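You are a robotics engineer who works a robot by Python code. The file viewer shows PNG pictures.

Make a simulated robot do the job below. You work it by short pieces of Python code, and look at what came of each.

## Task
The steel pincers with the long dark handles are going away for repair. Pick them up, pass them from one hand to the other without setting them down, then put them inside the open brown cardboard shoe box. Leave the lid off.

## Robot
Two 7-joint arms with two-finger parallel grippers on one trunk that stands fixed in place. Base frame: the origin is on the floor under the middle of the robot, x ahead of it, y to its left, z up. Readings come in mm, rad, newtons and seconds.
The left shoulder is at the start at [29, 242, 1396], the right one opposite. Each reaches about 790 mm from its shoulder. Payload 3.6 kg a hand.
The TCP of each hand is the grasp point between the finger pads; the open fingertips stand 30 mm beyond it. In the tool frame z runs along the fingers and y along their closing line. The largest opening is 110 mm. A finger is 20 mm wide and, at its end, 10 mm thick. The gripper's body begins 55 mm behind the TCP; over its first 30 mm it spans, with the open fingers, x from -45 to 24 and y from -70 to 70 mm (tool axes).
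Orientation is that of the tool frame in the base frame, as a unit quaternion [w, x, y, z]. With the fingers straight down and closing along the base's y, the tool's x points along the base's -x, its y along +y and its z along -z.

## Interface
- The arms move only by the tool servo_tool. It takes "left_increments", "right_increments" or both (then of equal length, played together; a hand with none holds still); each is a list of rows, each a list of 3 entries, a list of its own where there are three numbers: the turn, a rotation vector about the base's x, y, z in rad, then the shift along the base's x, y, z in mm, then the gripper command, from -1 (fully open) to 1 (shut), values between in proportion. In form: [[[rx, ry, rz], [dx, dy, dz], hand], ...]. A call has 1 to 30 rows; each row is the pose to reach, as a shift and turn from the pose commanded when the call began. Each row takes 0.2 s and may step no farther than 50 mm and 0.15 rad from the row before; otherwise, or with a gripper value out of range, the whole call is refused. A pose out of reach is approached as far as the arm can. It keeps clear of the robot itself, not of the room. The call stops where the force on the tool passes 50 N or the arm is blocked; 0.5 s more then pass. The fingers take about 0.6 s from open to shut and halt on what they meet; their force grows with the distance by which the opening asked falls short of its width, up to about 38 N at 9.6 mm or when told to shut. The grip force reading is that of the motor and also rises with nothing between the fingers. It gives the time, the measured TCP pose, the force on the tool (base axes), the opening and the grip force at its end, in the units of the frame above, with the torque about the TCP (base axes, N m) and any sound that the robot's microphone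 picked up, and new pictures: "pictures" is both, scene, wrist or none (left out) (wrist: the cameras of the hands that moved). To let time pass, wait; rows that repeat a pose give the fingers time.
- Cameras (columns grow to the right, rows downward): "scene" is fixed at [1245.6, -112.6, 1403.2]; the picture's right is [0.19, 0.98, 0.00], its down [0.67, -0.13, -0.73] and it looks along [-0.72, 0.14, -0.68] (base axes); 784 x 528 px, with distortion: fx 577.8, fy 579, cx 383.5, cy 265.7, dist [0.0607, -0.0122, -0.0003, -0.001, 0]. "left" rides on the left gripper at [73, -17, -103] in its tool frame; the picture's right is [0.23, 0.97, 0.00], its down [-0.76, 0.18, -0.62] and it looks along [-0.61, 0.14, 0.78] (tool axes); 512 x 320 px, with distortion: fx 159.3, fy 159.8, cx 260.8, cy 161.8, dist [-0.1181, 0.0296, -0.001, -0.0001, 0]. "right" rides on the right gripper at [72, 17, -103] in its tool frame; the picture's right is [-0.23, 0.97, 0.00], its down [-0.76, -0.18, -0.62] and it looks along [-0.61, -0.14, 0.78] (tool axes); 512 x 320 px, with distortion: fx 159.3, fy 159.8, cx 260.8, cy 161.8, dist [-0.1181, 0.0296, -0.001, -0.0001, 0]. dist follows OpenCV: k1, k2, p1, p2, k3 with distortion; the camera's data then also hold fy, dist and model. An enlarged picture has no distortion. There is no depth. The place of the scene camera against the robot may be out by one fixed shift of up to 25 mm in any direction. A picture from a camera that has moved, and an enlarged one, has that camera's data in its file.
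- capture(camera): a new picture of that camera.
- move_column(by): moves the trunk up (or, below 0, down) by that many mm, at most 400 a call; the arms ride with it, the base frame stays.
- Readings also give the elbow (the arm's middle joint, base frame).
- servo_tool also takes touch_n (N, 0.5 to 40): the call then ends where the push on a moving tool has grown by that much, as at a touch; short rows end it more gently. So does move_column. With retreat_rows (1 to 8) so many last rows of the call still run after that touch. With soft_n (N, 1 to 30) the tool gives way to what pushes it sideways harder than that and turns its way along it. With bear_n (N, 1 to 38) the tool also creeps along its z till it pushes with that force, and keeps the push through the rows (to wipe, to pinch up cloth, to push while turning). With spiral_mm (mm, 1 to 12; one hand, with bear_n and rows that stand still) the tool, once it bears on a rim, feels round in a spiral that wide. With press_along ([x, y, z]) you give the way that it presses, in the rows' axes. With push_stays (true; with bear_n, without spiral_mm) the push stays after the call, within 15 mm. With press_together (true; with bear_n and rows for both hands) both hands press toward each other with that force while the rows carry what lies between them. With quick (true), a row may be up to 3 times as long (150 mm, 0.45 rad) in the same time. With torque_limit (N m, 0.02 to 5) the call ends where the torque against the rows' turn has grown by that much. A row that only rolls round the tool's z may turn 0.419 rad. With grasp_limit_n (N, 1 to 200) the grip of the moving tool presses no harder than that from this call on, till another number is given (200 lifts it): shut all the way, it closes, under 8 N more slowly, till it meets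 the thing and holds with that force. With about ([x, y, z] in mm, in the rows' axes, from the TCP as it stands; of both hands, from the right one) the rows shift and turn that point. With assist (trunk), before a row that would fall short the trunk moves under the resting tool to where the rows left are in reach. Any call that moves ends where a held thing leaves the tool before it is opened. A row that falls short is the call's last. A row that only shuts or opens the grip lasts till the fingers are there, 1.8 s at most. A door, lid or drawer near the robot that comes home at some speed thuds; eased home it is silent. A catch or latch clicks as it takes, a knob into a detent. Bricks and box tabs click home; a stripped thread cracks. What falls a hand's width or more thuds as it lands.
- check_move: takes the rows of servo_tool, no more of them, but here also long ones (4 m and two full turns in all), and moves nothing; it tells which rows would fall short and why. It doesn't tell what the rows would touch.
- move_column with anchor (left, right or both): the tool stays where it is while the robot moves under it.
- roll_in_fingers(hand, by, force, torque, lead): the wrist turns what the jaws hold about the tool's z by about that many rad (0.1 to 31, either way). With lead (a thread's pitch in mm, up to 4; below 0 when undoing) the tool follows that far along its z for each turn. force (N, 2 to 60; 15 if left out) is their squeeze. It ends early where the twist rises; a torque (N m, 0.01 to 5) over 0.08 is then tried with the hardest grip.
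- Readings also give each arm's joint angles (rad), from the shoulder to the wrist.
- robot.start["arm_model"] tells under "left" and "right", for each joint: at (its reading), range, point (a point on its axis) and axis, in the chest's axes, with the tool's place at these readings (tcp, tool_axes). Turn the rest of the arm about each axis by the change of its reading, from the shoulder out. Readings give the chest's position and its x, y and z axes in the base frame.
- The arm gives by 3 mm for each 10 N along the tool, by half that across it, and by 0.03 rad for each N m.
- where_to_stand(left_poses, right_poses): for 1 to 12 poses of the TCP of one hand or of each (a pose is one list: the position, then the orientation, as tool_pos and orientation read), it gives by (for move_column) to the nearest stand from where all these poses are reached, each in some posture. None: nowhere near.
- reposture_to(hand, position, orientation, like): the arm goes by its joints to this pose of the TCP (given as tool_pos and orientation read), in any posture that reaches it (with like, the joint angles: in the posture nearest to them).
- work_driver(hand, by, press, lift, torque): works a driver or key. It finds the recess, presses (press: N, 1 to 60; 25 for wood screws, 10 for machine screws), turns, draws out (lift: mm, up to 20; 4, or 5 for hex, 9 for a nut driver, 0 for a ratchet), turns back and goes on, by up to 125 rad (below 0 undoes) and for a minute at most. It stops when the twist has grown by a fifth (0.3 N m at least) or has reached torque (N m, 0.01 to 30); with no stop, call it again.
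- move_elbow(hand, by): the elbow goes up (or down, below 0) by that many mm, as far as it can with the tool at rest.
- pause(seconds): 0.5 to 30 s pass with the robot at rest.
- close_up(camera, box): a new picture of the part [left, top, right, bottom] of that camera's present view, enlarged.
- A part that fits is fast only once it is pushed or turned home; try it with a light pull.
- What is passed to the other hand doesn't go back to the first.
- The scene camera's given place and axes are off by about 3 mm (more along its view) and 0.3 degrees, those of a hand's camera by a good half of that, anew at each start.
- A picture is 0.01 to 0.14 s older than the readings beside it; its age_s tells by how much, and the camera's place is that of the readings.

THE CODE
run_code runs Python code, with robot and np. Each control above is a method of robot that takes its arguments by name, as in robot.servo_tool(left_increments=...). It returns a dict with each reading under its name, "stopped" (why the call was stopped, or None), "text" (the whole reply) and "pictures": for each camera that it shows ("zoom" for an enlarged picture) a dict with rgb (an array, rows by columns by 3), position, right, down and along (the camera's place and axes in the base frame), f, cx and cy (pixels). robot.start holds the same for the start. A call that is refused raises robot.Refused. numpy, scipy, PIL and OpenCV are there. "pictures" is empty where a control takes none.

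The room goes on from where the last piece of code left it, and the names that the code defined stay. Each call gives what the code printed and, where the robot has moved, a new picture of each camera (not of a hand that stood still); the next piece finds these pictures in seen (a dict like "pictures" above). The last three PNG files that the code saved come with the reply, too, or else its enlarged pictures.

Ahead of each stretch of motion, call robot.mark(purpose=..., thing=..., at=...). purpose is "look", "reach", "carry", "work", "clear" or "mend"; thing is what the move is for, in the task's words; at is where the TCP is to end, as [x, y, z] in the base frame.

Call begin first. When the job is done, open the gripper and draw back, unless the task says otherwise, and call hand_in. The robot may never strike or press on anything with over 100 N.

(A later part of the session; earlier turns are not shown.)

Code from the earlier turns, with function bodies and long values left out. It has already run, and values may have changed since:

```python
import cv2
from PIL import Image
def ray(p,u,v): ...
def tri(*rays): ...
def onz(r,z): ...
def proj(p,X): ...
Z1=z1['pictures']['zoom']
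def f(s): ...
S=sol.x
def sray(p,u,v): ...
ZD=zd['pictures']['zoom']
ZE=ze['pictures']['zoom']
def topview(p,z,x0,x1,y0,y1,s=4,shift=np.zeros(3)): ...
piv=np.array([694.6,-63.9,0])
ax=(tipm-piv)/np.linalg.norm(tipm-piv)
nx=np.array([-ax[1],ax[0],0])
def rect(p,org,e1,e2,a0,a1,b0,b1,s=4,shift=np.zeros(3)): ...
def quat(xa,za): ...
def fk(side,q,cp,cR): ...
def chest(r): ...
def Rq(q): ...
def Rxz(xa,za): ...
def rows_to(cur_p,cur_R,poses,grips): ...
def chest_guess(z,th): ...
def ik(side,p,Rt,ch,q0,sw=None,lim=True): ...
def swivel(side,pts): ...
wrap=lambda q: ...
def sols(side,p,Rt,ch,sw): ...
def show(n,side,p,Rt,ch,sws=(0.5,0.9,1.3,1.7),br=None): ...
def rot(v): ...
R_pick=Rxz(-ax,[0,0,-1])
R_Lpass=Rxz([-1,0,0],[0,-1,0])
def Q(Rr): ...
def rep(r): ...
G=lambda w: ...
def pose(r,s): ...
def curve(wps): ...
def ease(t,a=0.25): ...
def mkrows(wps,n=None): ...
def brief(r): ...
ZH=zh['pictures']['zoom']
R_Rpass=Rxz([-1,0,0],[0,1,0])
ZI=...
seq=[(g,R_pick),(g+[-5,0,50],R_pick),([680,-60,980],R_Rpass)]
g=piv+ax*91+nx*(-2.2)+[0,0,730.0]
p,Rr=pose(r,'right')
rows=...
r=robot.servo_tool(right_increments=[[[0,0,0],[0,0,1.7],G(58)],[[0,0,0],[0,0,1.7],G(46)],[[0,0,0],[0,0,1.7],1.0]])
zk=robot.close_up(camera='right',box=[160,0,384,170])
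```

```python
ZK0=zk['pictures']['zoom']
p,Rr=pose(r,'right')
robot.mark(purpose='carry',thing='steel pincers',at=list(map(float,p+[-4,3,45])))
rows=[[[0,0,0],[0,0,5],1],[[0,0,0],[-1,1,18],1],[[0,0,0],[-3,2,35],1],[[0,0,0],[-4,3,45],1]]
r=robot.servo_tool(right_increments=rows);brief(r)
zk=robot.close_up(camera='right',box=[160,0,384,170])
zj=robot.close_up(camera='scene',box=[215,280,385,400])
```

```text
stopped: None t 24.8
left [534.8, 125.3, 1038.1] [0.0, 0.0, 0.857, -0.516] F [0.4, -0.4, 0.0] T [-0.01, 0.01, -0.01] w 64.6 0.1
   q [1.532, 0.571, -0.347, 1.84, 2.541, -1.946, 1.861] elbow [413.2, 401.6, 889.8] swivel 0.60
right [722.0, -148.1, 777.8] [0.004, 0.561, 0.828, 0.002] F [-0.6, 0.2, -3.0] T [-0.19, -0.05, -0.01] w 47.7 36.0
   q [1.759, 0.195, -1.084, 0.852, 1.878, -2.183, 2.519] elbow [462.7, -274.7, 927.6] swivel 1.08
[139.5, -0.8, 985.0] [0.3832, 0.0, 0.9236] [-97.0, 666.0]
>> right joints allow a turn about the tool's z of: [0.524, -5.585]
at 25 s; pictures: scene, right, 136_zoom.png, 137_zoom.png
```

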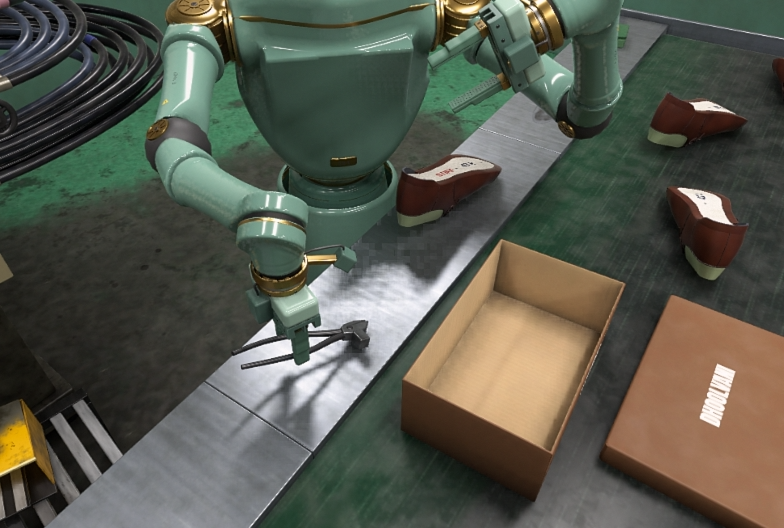

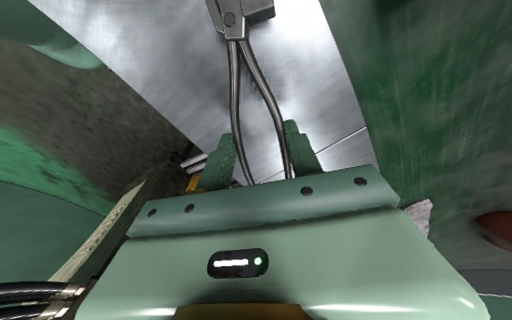

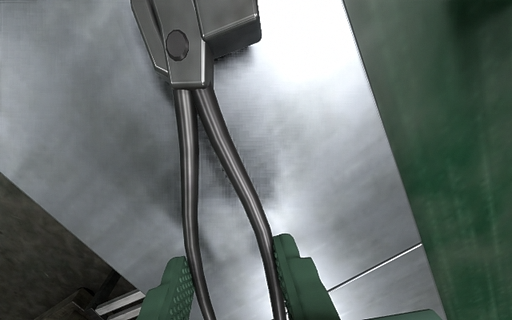

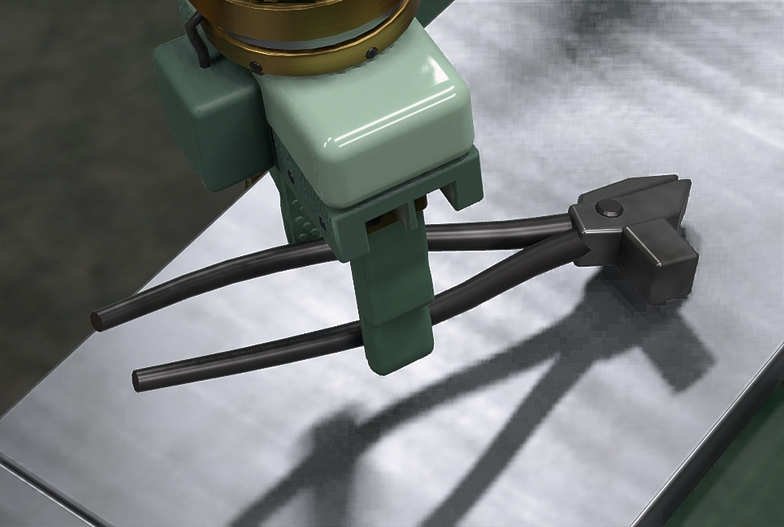

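```python
ZK=zk['pictures']['zoom'];ZJ=zj['pictures']['zoom']
pv,e=tri(sray(ZJ,609,207),ray(ZK,177,45));print('pivot',pv,e)
p,Rr=pose(r,'right');print('in tool',Rr.inv().apply(pv-p))
def on_tool_y(rr,p,Rr,y):
    o,d=rr;n=Rr.apply([0,1,0]);X=o+d*((p+n*y-o)@n)/(d@n);return X,Rr.inv().apply(X-p)
print('tipA',on_tool_y(sray(ZJ,96,322),p,Rr,-13.5))
print('tipB',on_tool_y(sray(ZJ,137,381),p,Rr,16.5))
print('jaw',on_tool_y(sray(ZJ,690,181),p,Rr,0))
print('hammer bottom',on_tool_y(sray(ZJ,690,292),p,Rr,35))
zk2=robot.close_up(camera='right',box=[160,0,384,170]);zj2=robot.close_up(camera='scene',box=[325,305,385,365])
```

```text
pivot [684.6  -62.83 725.25] [np.float64(0.028941220093334778), np.float64(0.02894122009331414)]
in tool [93.29 -3.53 52.12]
tipA (array([ 739.57, -228.36,  769.7 ]), array([-81.02, -13.5 ,   8.35]))
tipB (array([ 766.86, -215.84,  772.41]), array([-79.52,  16.5 ,   5.86]))
jaw (array([676.6 , -33.23, 723.52]), array([123.75,  -0.  ,  53.74]))
hammer bottom (array([717.21, -40.35, 713.62]), array([102.13,  35.  ,  64.01]))
at 25 s; pictures: 139_zoom.png, 140_zoom.png
```

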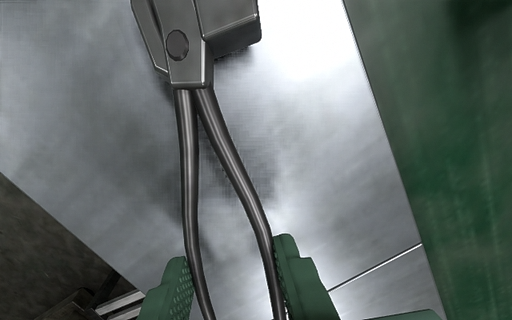

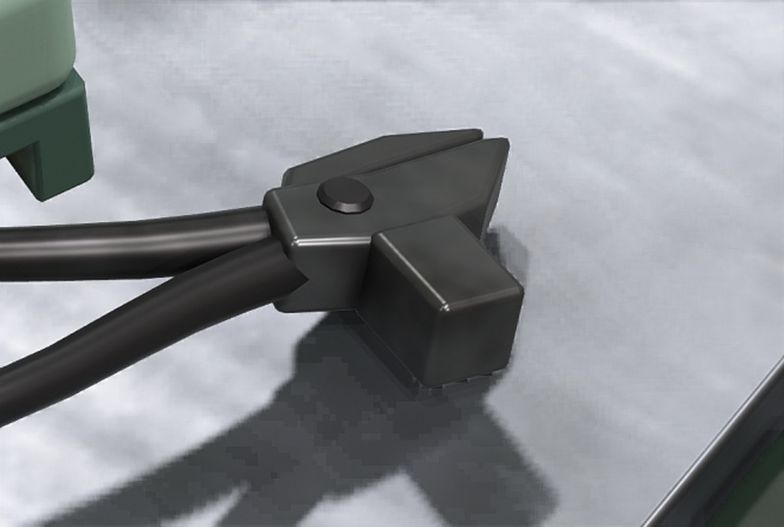

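```python
r=robot.pause(seconds=1.0);brief(r)
zk2=robot.close_up(camera='right',box=[160,0,384,170]);zj2=robot.close_up(camera='scene',box=[215,280,385,400])
```

```text
stopped: None t 25.8
left [534.7, 125.3, 1038.2] [0.0, 0.0, 0.857, -0.516] F [0.1, 0.4, 0.7] T [0.02, 0.0, 0.0] w 64.6 0.1
   q [1.532, 0.571, -0.347, 1.84, 2.541, -1.948, 1.861] elbow [413.2, 401.6, 889.8] swivel 0.60
right [721.7, -148.5, 776.1] [0.003, 0.561, 0.828, 0.001] F [0.1, 0.2, -3.5] T [-0.18, -0.03, 0.0] w 47.7 35.7
   q [1.758, 0.195, -1.082, 0.852, 1.878, -2.182, 2.517] elbow [465.1, -274.2, 925.4] swivel 1.08
[139.4, -0.8, 985.0] [0.3831, 0.0, 0.9237] [-97.0, 666.0]
at 26 s; pictures: scene, 142_zoom.png, 143_zoom.png
```

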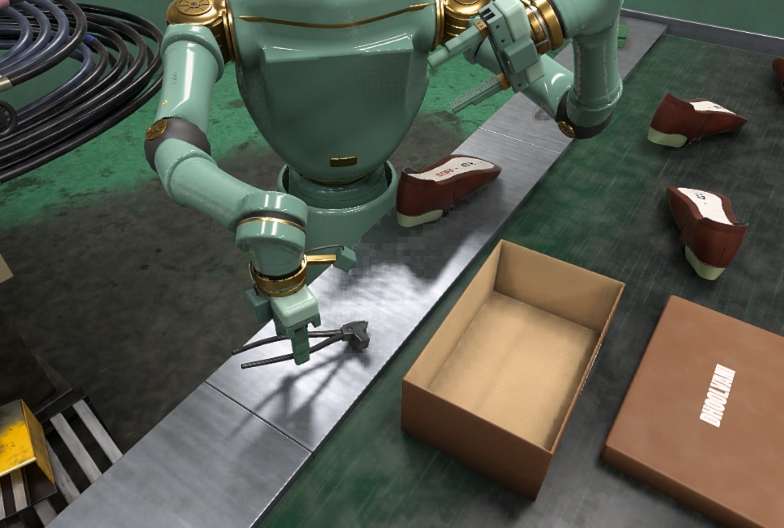

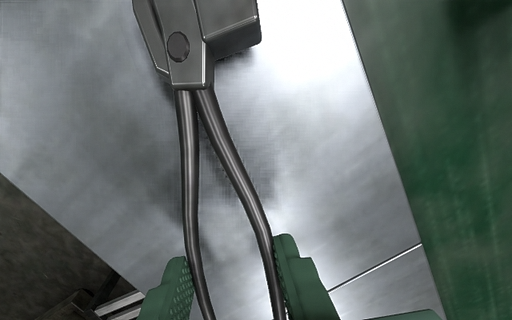

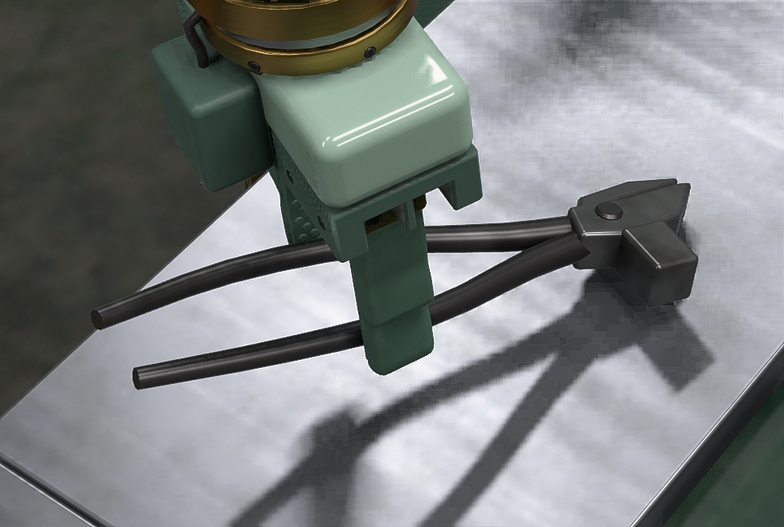

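```python
ZK=zk2['pictures']['zoom'];ZJ=zj2['pictures']['zoom']
zk3=robot.close_up(camera='right',box=[210,105,320,185]);zj3=robot.close_up(camera='scene',box=[255,315,345,375])
zl3=robot.close_up(camera='left',box=[220,90,350,170])
```

```text
at 26 s; pictures: 145_zoom.png, 146_zoom.png, 147_zoom.png
```

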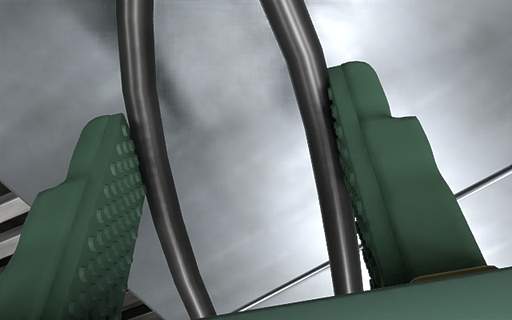

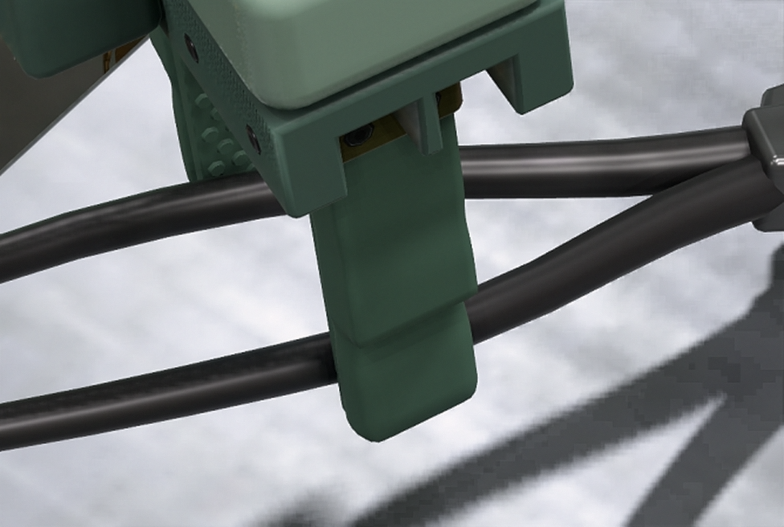

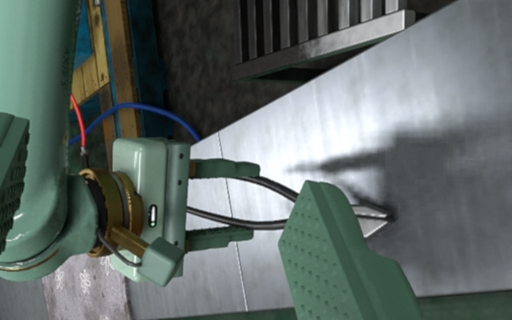

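```python
ZJ3=zj3['pictures']['zoom'];ZK3=zk3['pictures']['zoom']
p,Rr=pose(r,'right')
def pj(pic,t,sh=np.zeros(3)): return proj(pic,p+Rr.apply(t)-sh)
for t in [(-10,33.9,30),(10,33.9,30),(-10,23.9,30),(-10,-23.9,30),(-10,-23.9,20),(10,-23.9,30)]: print(t,pj(ZJ3,t,S))
for uv,y in [((330,361),20),((475,312),18.5),((200,385),20),((190,205),-20.5),((280,192),-20),((465,172),-13)]:
    print(uv,on_tool_y(sray(ZJ3,*uv),p,Rr,y)[1])
for t in [(10,23.9,30),(-10,23.9,30),(10,-23.9,30),(-10,-23.9,30)]: print(t,pj(ZK3,t))
im=ZJ3['rgb'].copy()
for y in (-23.9,23.9,33.9):
    pts=np.array([pj(ZJ3,(x,y,z),S) for x,z in [(-10,0),(-10,30),(10,30),(10,0)]]).astype(int)
    cv2.polylines(im,[pts],False,(255,255,0))
Image.fromarray(im).save('ov.png')
```

```text
(-10, 33.9, 30) [368.54 436.88]
(10, 33.9, 30) [481.52 382.71]
(-10, 23.9, 30) [340.52 394.35]
(-10, -23.9, 30) [212.29 199.77]
(-10, -23.9, 20) [204.89 160.02]
(10, -23.9, 30) [321.93 150.13]
(330, 361) [-9.5  20.   26.05]
(475, 312) [16.49 18.5  32.62]
(200, 385) [-30.98  20.    17.47]
(190, 205) [-14.91 -20.5   24.82]
(280, 192) [  0.33 -20.    30.72]
(465, 172) [ 30.33 -13.    37.62]
(10, 23.9, 30) [329.61  64.2 ]
(-10, 23.9, 30) [340.84 139.03]
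(10, -23.9, 30) [129.53 107.58]
(-10, -23.9, 30) [155.46 175.99]
at 26 s; pictures: ov.png
```

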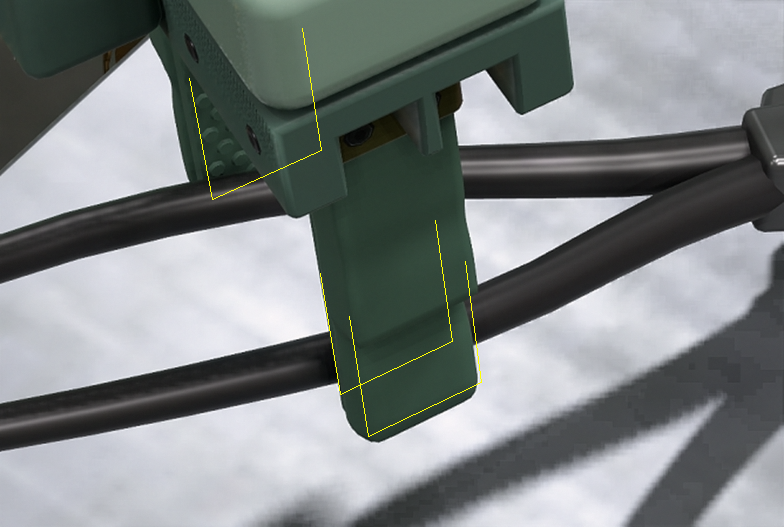

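```python
a=rect(ZD,piv+[0,0,714.5],ax,nx,-45,60,-25,45,s=8,shift=S)
Image.fromarray(a).save('head1.png')
a=rect(ZK0,piv+[0,0,714.5],ax,nx,-45,60,-25,45,s=8)
Image.fromarray(a).save('head2.png')
a=rect(ZE,piv+[0,0,714.5],ax,nx,-45,60,-25,45,s=8)
Image.fromarray(a).save('head3.png')
```

```text
at 26 s; pictures: head1.png, head2.png, head3.png
```

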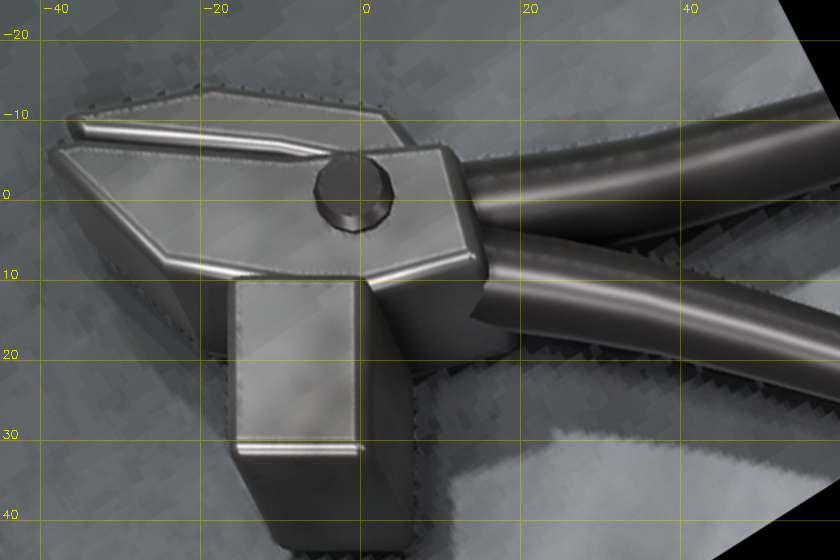

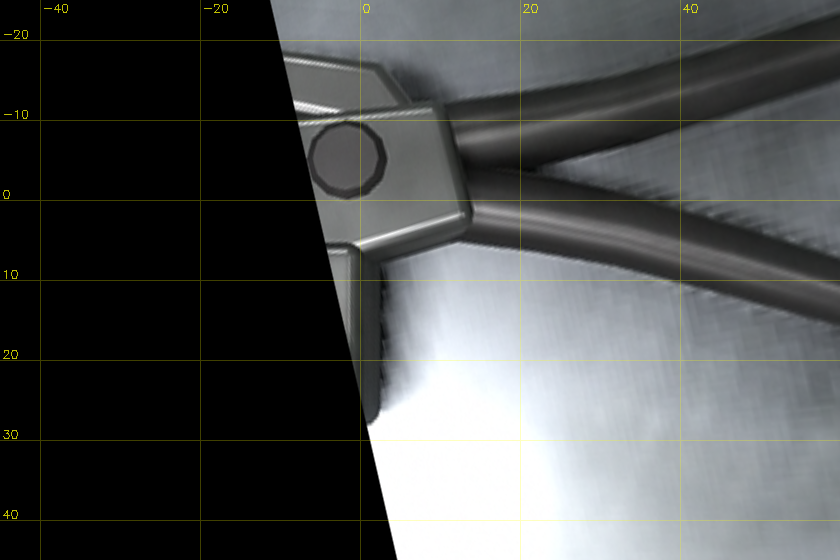

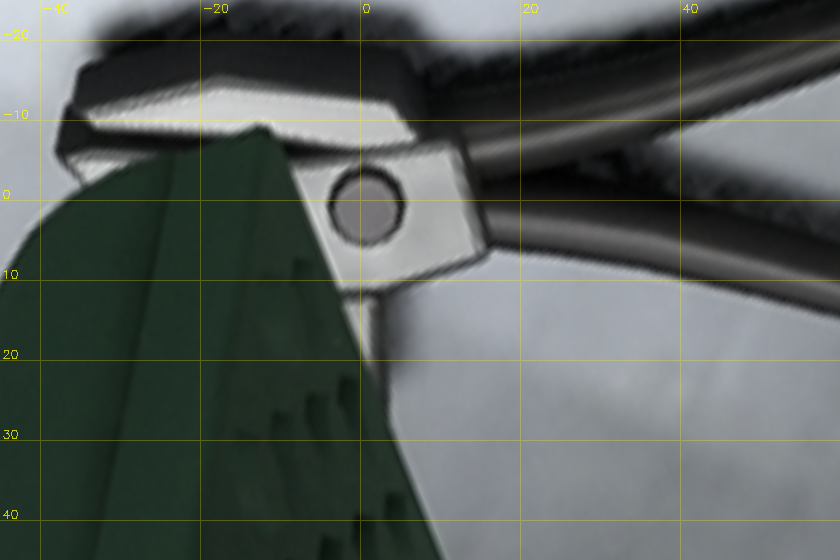

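```python
robot.mark(purpose='mend',thing='steel pincers',at=[725,-150,731.5])
rows=[[[0,0,0],[1,-1,-8],1],[[0,0,0],[2,-2,-22],1],[[0,0,0],[3,-3,-34],1],[[0,0,0],[4,-3,-41],1],[[0,0,0],[4,-3,-44],1],[[0,0,0],[4,-3,-44],G(80)]]
r=robot.servo_tool(right_increments=rows);brief(r)
zk=robot.close_up(camera='right',box=[160,0,384,170]);zj=robot.close_up(camera='scene',box=[220,290,400,420])
ZK=zk['pictures']['zoom'];ZJ=zj['pictures']['zoom']
Image.fromarray(rect(ZJ,piv+[0,0,714.5],ax,nx,-45,60,-25,45,s=8,shift=S)).save('head1.png')
Image.fromarray(rect(ZJ,piv+[0,0,705.5],ax,nx,-55,195,-45,50,shift=S)).save('ax4.png')
```

```text
stopped: stopped in row 3 (right hand): the held thing left the tool; the commanded pose is now the measured one t 26.7
left [534.0, 125.4, 1038.5] [0.0, 0.0, 0.857, -0.516] F [-0.7, -0.3, 0.2] T [0.02, -0.03, 0.03] w 64.6 0.1
   q [1.532, 0.571, -0.347, 1.84, 2.539, -1.946, 1.861] elbow [413.2, 401.6, 889.8] swivel 0.60
right [722.8, -150.0, 762.1] [0.001, 0.561, 0.828, 0.002] F [0.0, 0.4, 0.3] T [0.01, 0.01, -0.01] w 0.0 27.4
   q [1.737, 0.183, -1.075, 0.812, 1.836, -2.14, 2.466] elbow [463.7, -274.6, 920.2] swivel 1.07
[138.6, -0.7, 985.2] [0.3823, 0.0001, 0.924] [-97.0, 666.0]
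>> right joints allow a turn about the tool's z of: [0.524, -5.411]
>> stopped in row 3 (right hand): the held thing left the tool; the commanded pose is now the measured one
at 27 s; pictures: scene, right, head1.png, ax4.png
```

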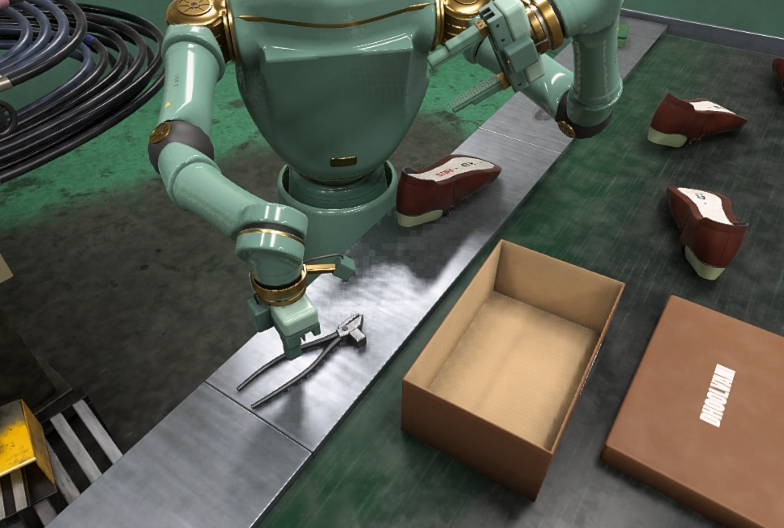

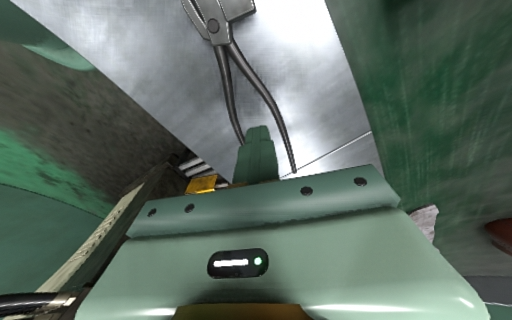

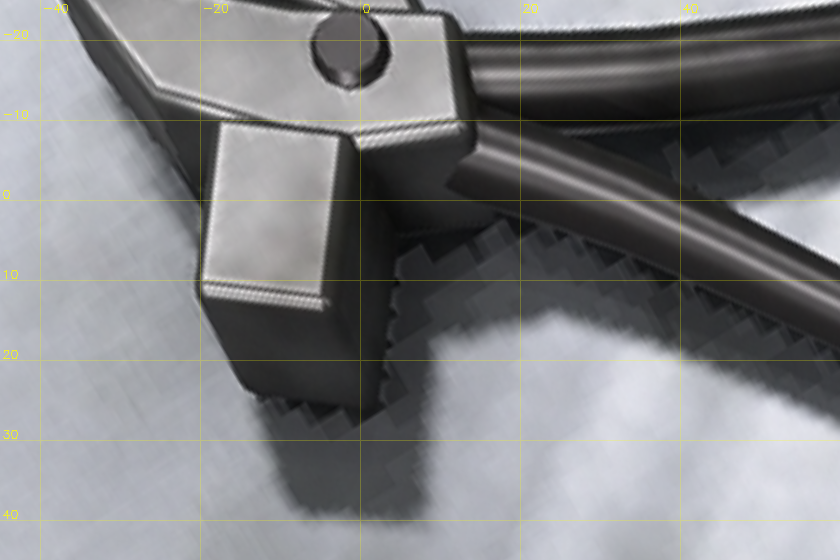

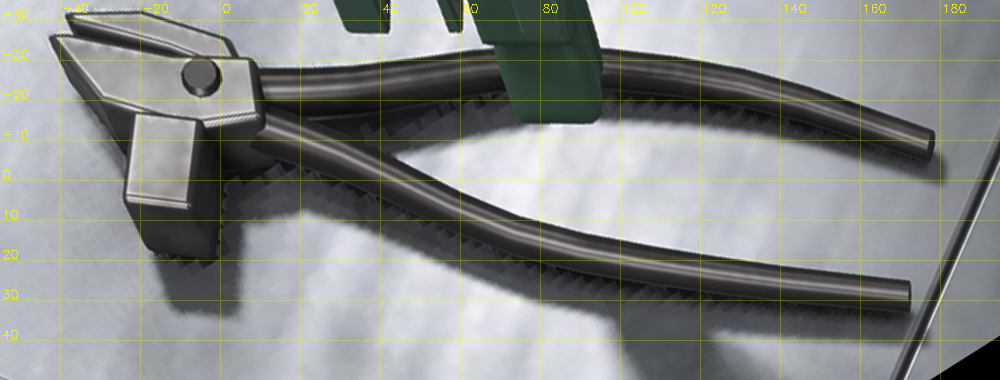

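```python
zd=robot.close_up(camera='scene',box=[318,300,392,355]);ZD2=zd['pictures']['zoom']
zk=robot.close_up(camera='right',box=[170,0,282,70]);ZK=zk['pictures']['zoom']
Image.fromarray(rect(ZD2,piv+[0,0,714.5],ax,nx,-45,60,-45,25,s=8,shift=S)).save('head1.png')
Image.fromarray(rect(ZK,piv+[0,0,714.5],ax,nx,-45,60,-45,25,s=8)).save('head2.png')
```

```text
at 27 s; pictures: head1.png, head2.png
```

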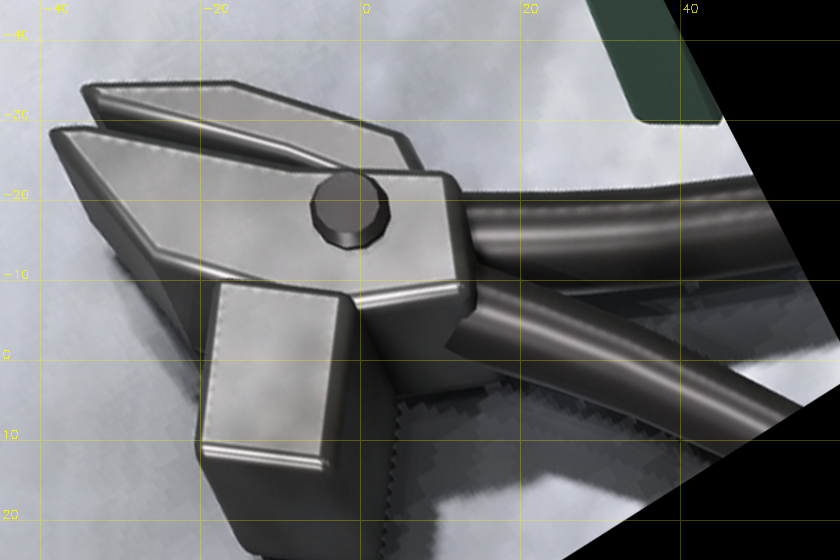

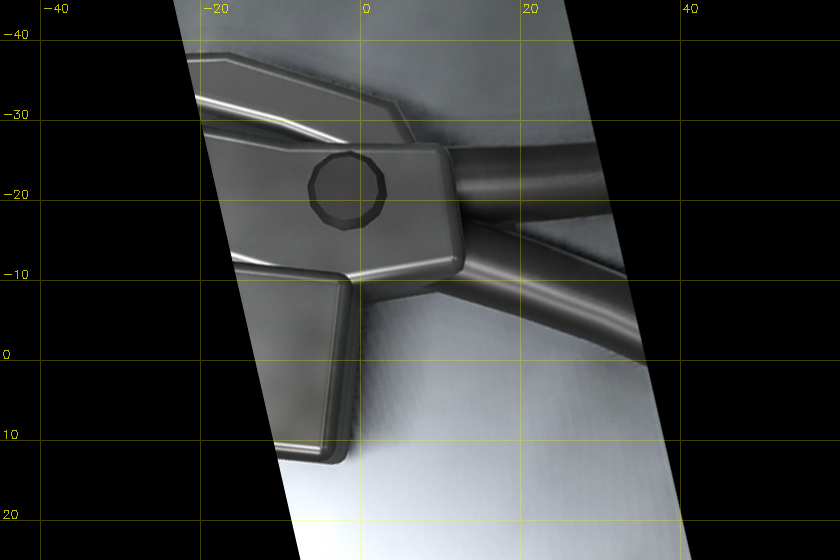

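```python
piv2=piv+nx*-18.3
Rz6=rot([0,0,np.radians(6.5)]);a2=Rz6.apply(ax);n2=Rz6.apply(nx)
g2=piv2+a2*-7+n2*8.7+[0,0,731.7]
R_pick2=Rxz(-a2,[0,0,-1])
p,Rr=pose(r,'right');print(g2)
rows=mkrows([(p,Rr,1),(g2+a2*22+[0,0,32],R_pick2,G(74)),(g2+a2*2+[0,0,18],R_pick2,G(74)),(g2,R_pick2,G(74))],n=9)
for w in rows: print(np.array(w[1])+p,w[2])
c=robot.check_move(right_increments=rows)['text'];print(c)
if 'every row' in c:
    robot.mark(purpose='mend',thing='steel pincers',at=list(map(float,g2)))
    r=robot.servo_tool(right_increments=rows);brief(r)
    zk=robot.close_up(camera='right',box=[170,70,350,190]);zj=robot.close_up(camera='scene',box=[300,285,400,365])
```

```text
[681.97 -60.35 731.7 ]
[ 721.2  -145.86  762.33] 0.8807385528298834
[ 716.43 -133.84  762.9 ] 0.5474381089228179
[ 709.45 -117.08  763.41] 0.13392642986151765
[ 702.45 -101.21  763.64] -0.1675769088003758
[695.51 -86.36 763.7 ] -0.32666609971085325
[687.99 -71.45 760.69] -0.34545454545454546
[682.7  -61.72 747.81] -0.34545454545454546
[682.02 -60.45 736.2 ] -0.34545454545454546
[681.97 -60.35 731.7 ] -0.34545454545454546
every row is in reach
stopped: None t 29.0
left [534.4, 125.4, 1038.4] [0.001, 0.0, 0.857, -0.516] F [-0.3, 0.5, -1.1] T [0.0, 0.01, 0.03] w 64.6 0.1
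   q [1.532, 0.571, -0.347, 1.84, 2.539, -1.946, 1.861] elbow [413.2, 401.6, 889.8] swivel 0.60
right [682.5, -58.8, 730.6] [0.0, 0.516, 0.857, 0.001] F [-0.9, 0.6, 0.1] T [-0.03, -0.01, 0.02] w 73.6 0.2
   q [1.662, 0.082, -1.14, 0.956, 1.815, -2.114, 2.583] elbow [460.8, -237.7, 894.1] swivel 1.08
[139.0, -0.8, 985.1] [0.3828, 0.0, 0.9238] [-97.0, 666.0]
>> right joints allow a turn about the tool's z of: [0.524, -5.585]
at 29 s; pictures: scene, right, 156_zoom.png, 157_zoom.png
```

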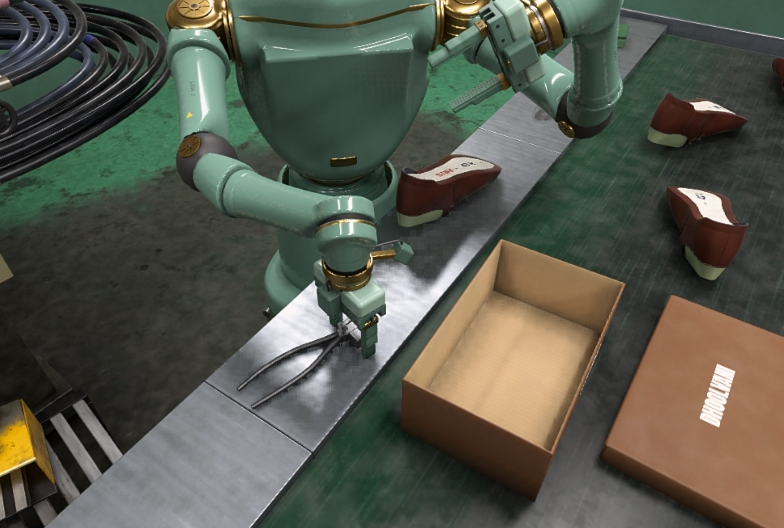

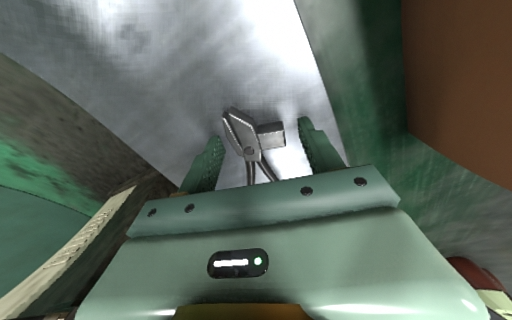

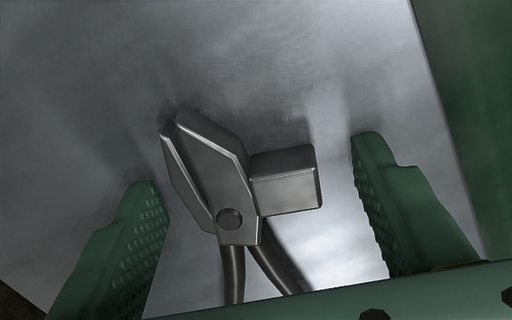

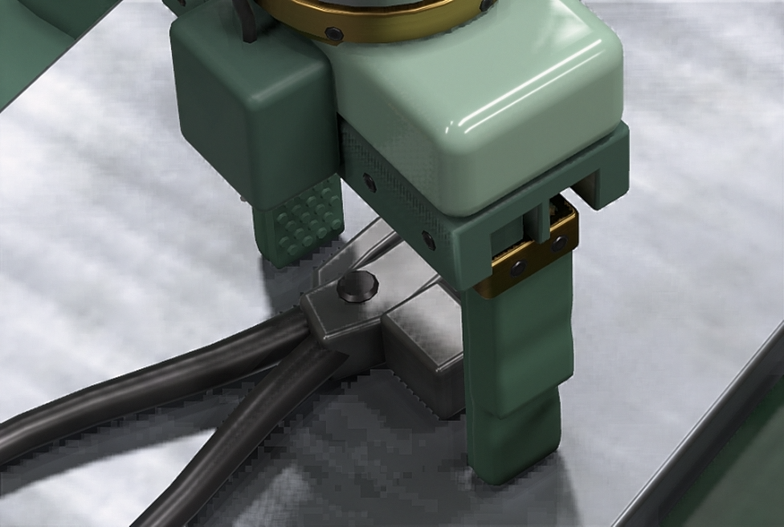

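```python
ZK=zk['pictures']['zoom'];ZJ=zj['pictures']['zoom']
p,Rr=pose(r,'right')
def on_tool_z(rr,p,Rr,z):
    o,d=rr;n=Rr.apply([0,0,1]);X=o+d*((p+n*z-o)@n)/(d@n);return Rr.inv().apply(X-p)
for n,uv,z in [('ham front out',(316,168),16),('ham rear out',(321,207),16),('ham front bot',(313,145),31),('pivot',(229,219),14),('jawback corner',(172,181),16),('fingerR tip',(351,135),30),('fingerL tip',(152,181),30),('fingerL rear',(170,218),30)]:
    print(n,on_tool_z(ray(ZK,*uv),p,Rr,z))
print('scene pivot',on_tool_z(sray(ZJ,357,284),p,Rr,14),'ham rear out',on_tool_z(sray(ZJ,440,370),p,Rr,16), 'far finger rear',on_tool_z(sray(ZJ,277,268),p,Rr,30), 'far finger front',on_tool_z(sray(ZJ,343,232),p,Rr,30))
```

```text
ham front out [ 8.02 22.32 16.  ]
ham rear out [-7.57 21.94 16.  ]
ham front bot [ 9.17 23.1  31.  ]
pivot [ -3.87 -10.7   14.  ]
jawback corner [ 14.18 -25.74  16.  ]
fingerR tip [10.33 36.51 30.  ]
fingerL tip [  9.01 -38.21  30.  ]
fingerL rear [ -8.48 -37.69  30.  ]
scene pivot [-7.49 -9.29 14.  ] ham rear out [-6.93 21.99 16.  ] far finger rear [-11.89 -37.03  30.  ] far finger front [  7.07 -36.45  30.  ]
at 29 s; pictures: none, as the robot has not moved
```

```python
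robot.mark(purpose='reach',thing='steel pincers',at=list(map(float,g2)))
r=robot.servo_tool(right_increments=[[[0,0,0],[0,0,0],G(54)],[[0,0,0],[0,0,0],G(42)],[[0,0,0],[0,0,0],1.0]]);brief(r)
zk=robot.close_up(camera='right',box=[170,70,350,190]);ZK0=zk['pictures']['zoom']
if 38<r['right_width']<50:
    p,Rr=pose(r,'right')
    robot.mark(purpose='carry',thing='steel pincers',at=list(map(float,p+[0,0,32])))
    r=robot.servo_tool(right_increments=[[[0,0,0],[0,0,4],1],[[0,0,0],[0,0,13],1],[[0,0,0],[0,0,25],1],[[0,0,0],[0,0,32],1]]);brief(r)
    zk=robot.close_up(camera='right',box=[170,70,350,190]);zj=robot.close_up(camera='scene',box=[220,280,400,420])
```

```text
stopped: None t 30.2
left [534.5, 125.3, 1038.3] [0.0, 0.0, 0.857, -0.516] F [-0.5, 0.3, -0.4] T [0.01, 0.02, 0.0] w 64.6 0.2
   q [1.532, 0.571, -0.347, 1.84, 2.539, -1.946, 1.861] elbow [413.2, 401.6, 889.8] swivel 0.60
right [683.0, -58.2, 729.9] [0.0, 0.515, 0.857, -0.001] F [1.3, -0.2, -1.0] T [0.0, -0.06, 0.03] w 48.9 37.6
   q [1.662, 0.084, -1.14, 0.956, 1.815, -2.115, 2.581] elbow [460.8, -237.7, 894.1] swivel 1.08
[139.2, -0.8, 985.0] [0.3829, 0.0, 0.9238] [-97.0, 666.0]
>> right joints allow a turn about the tool's z of: [0.524, -5.585]
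stopped: None t 31.5
left [534.8, 125.4, 1038.1] [0.0, 0.0, 0.857, -0.516] F [-0.1, 0.0, 0.1] T [-0.03, 0.0, -0.01] w 64.6 0.0
   q [1.532, 0.571, -0.347, 1.84, 2.541, -1.946, 1.861] elbow [413.2, 401.6, 889.8] swivel 0.60
right [683.1, -60.1, 763.5] [-0.002, 0.515, 0.857, 0.0] F [-0.1, 0.4, -3.0] T [0.09, 0.01, 0.02] w 48.9 37.7
   q [1.719, 0.091, -1.136, 0.976, 1.908, -2.194, 2.648] elbow [460.2, -246.3, 913.5] swivel 1.10
[139.4, -0.7, 985.0] [0.3832, 0.0001, 0.9237] [-97.0, 666.0]
>> right joints allow a turn about the tool's z of: [0.349, -5.585]
at 31 s; pictures: scene, right, 160_zoom.png, 162_zoom.png, 163_zoom.png
```

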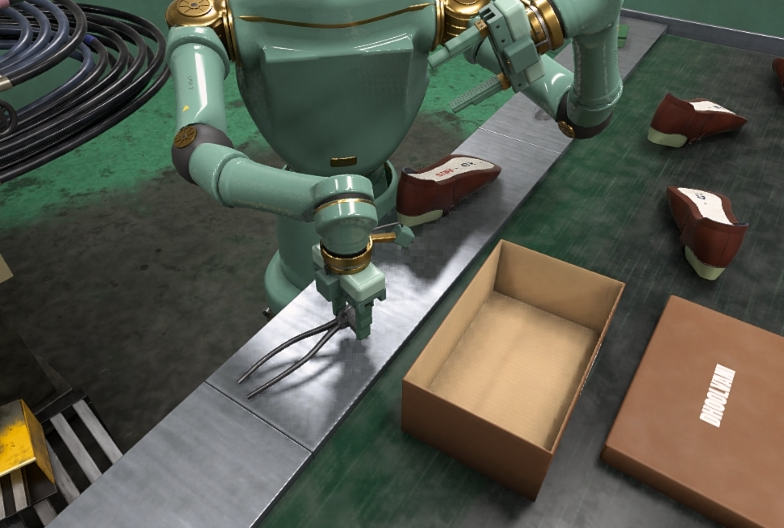

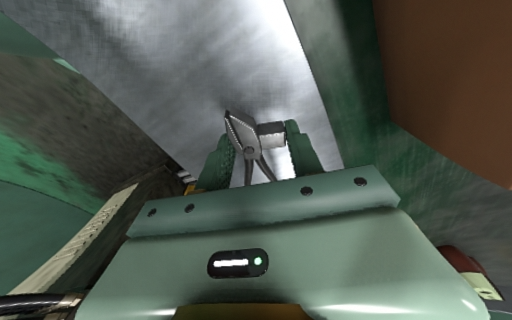

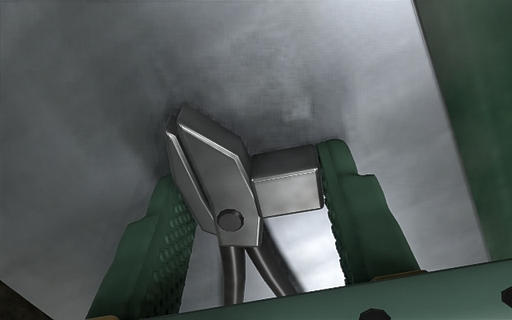

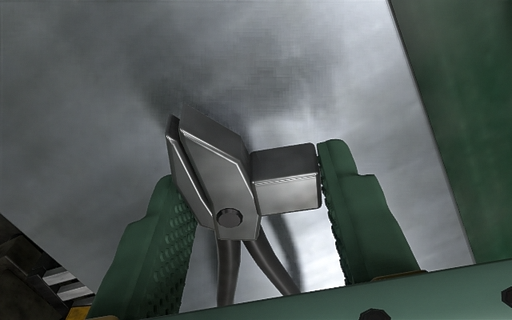

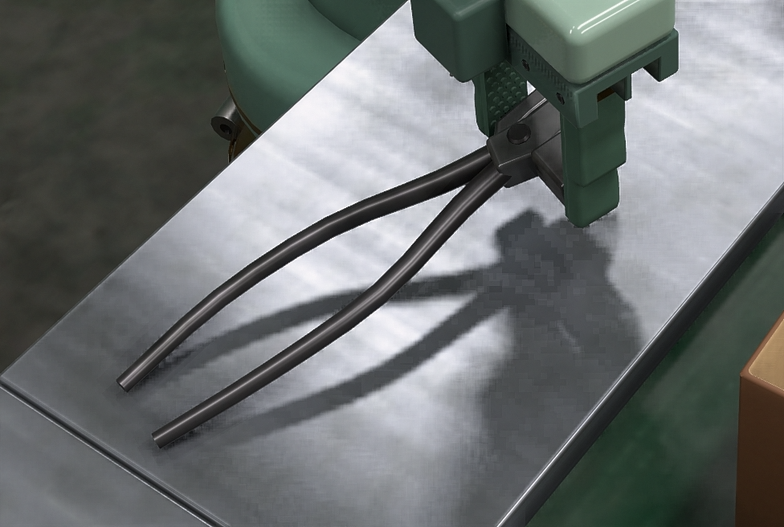

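```python
ZK=zk['pictures']['zoom'];ZJ=zj['pictures']['zoom']
p,Rr=pose(r,'right')
zl=robot.close_up(camera='left',box=[220,90,350,170]);ZL2=zl['pictures']['zoom']
pv,e=tri(sray(ZJ,518,132),ray(ZK,229,217));print('pivot',pv,e,Rr.inv().apply(pv-p))
# tips: on ray at known distance from pivot
def at_dist(rr,c,D):
    o,d=rr;b=(c-o)@d;h=np.sqrt(D*D-(np.linalg.norm(c-o)**2-b*b));return o+d*(b-h),o+d*(b+h)
for uv,y in (((122,385),-22),((158,439),15)):
    rr=sray(ZJ,*uv)
    for z in (703.5,708,712,716): X=onz(rr,z);print(uv,z,X,Rr.inv().apply(X-p),np.linalg.norm(X-pv))
print('flat before: A',Rr.inv().apply(piv+ax*177.5+nx*(-9-1.5)+[0,0,704]-p),'B',Rr.inv().apply(piv+ax*172+nx*(29-1.5)+[0,0,704]-p))
zj4=robot.close_up(camera='scene',box=[225,355,305,410])
```

```text
pivot [675.28 -70.84 745.19] [np.float64(1.4505007072321237), np.float64(1.4505007072320533)] [ -5.88 -11.91  18.32]
(122, 385) 703.5 [ 738.47 -231.78  703.5 ] [-177.79  -31.57   59.46] 177.8535647373965
(122, 385) 708 [ 741.89 -231.06  708.  ] [-178.74  -28.22   54.95] 177.4473369698883
(122, 385) 712 [ 744.93 -230.41  712.  ] [-179.58  -25.24   50.94] 177.23936749550447
(122, 385) 716 [ 747.97 -229.76  716.  ] [-180.42  -22.26   46.93] 177.17605280621478
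(158, 439) 703.5 [ 765.53 -218.87  703.5 ] [-179.09   -1.61   59.39] 178.3058282457711
(158, 439) 708 [ 768.77 -218.22  708.  ] [-180.03    1.54   54.88] 178.44971001742124
(158, 439) 712 [ 771.65 -217.65  712.  ] [-180.86    4.35   50.87] 178.72404112601131
(158, 439) 716 [ 774.54 -217.08  716.  ] [-181.7     7.15   46.86] 179.1355453243314
flat before: A [-184.14  -21.96   58.91] B [-182.96   16.42   58.84]
at 31 s; pictures: 165_zoom.png, 166_zoom.png
```

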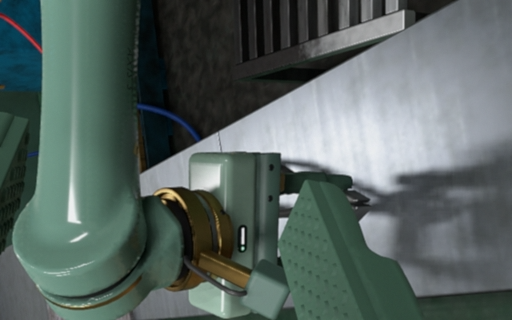

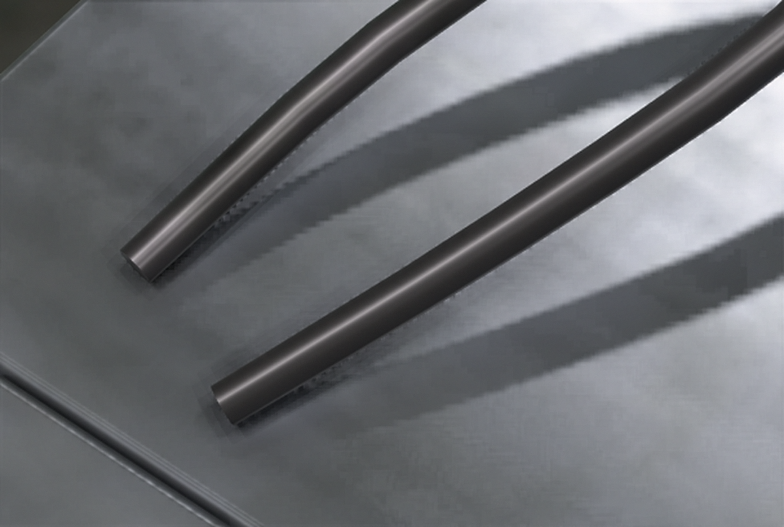

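```python
pR,RR=pose(r,'right');pL,RL=pose(r,'left')
P_pass=np.array([640,-25,960.])
def mid(Ra,Rb,t): return rot((Rb*Ra.inv()).as_rotvec()*t)*Ra
wR=[(pR,RR,1),(pR+[-12,8,92],mid(RR,R_Rpass,0.3),1),(P_pass,R_Rpass,1)]
rowsR=mkrows(wR);n=len(rowsR);print(n)
R_Lpre=rot([0,0,np.radians(14)])*R_Lpass;print(R_Lpre.as_matrix()[:,2])
P_Lpre=np.array([652,95,950.])
rowsL=mkrows([(pL,RL,G(64)),(P_Lpre,R_Lpre,G(64))],n=n)
for w,wl in zip(rowsR,rowsL):
    P=pR+w[1];Rm=rot(w[0])*RR;o=[]
    for th in (9,25):
        t=np.radians(th);o.append(P+Rm.apply([9-193*np.cos(t),-10,22+193*np.sin(t)]))
    nn=Rm.apply([np.sin(np.radians(12)),0,np.cos(np.radians(12))])
    print(P.round(),o[0].round(),o[1].round(),'g.n %.2f'%nn[2],(pL+wl[1]).round())
print(robot.check_move(right_increments=rowsR,left_increments=rowsL)['text'])
show('L',"left",P_Lpre,R_Lpre,chest(r),sws=(0.1,0.6))
```

```text
20
[ 0.24 -0.97 -0.  ]
[683. -60. 766.] [ 760. -224.  712.] [ 753. -210.  661.] g.n -0.98 [ 536.  125. 1038.]
[682. -59. 773.] [ 763. -221.  716.] [ 756. -205.  665.] g.n -0.97 [ 538.  125. 1036.]
[681. -59. 785.] [ 768. -215.  722.] [ 762. -197.  672.] g.n -0.96 [ 542.  124. 1033.]
[679. -58. 801.] [ 775. -206.  732.] [ 770. -185.  683.] g.n -0.95 [ 547.  122. 1029.]
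[677. -56. 820.] [ 783. -193.  745.] [ 780. -168.  697.] g.n -0.92 [ 554.  120. 1023.]
[674. -54. 839.] [ 792. -177.  758.] [ 790. -148.  713.] g.n -0.87 [ 562.  118. 1018.]
[671. -52. 856.] [ 801. -161.  770.] [ 799. -128.  728.] g.n -0.82 [ 570.  116. 1012.]
[668. -50. 869.] [ 808. -143.  783.] [ 807. -106.  743.] g.n -0.76 [ 578.  114. 1006.]
[665. -48. 883.] [ 815. -125.  796.] [814. -84. 761.] g.n -0.70 [ 586.  112. 1000.]
[663. -46. 896.] [ 821. -106.  812.] [819. -62. 780.] g.n -0.63 [593. 110. 994.]
[660. -43. 908.] [826. -87. 828.] [823. -41. 801.] g.n -0.55 [601. 108. 988.]
[657. -41. 920.] [829. -67. 846.] [825. -19. 823.] g.n -0.47 [609. 106. 982.]
[654. -38. 931.] [831. -48. 865.] [826.   1. 846.] g.n -0.38 [617. 104. 976.]
[651. -35. 940.] [832. -30. 884.] [825.  21. 869.] g.n -0.30 [625. 102. 971.]
[648. -33. 948.] [831. -12. 903.] [821.  40. 893.] g.n -0.21 [632. 100. 965.]
[645. -30. 953.] [829.   3. 920.] [817.  55. 914.] g.n -0.13 [639.  98. 959.]
[643. -28. 957.] [826.  14. 934.] [813.  66. 930.] g.n -0.07 [645.  97. 955.]
[641. -26. 959.] [824.  21. 943.] [809.  73. 941.] g.n -0.03 [649.  96. 952.]
[640. -25. 960.] [822.  26. 948.] [807.  77. 948.] g.n -0.01 [651.  95. 951.]
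[640. -25. 960.] [822.  27. 950.] [806.  79. 950.] g.n 0.00 [652.  95. 950.]
every row is in reach
L 0.1 (array([ 1.11,  0.13, -0.01,  1.65,  2.02, -1.66,  1.31]), array([384., 280., 765.]))
L 0.6 (array([ 1.19,  0.47, -0.39,  1.65,  2.19, -1.19,  1.09]), array([378., 373., 798.]))
at 31 s; pictures: scene
```

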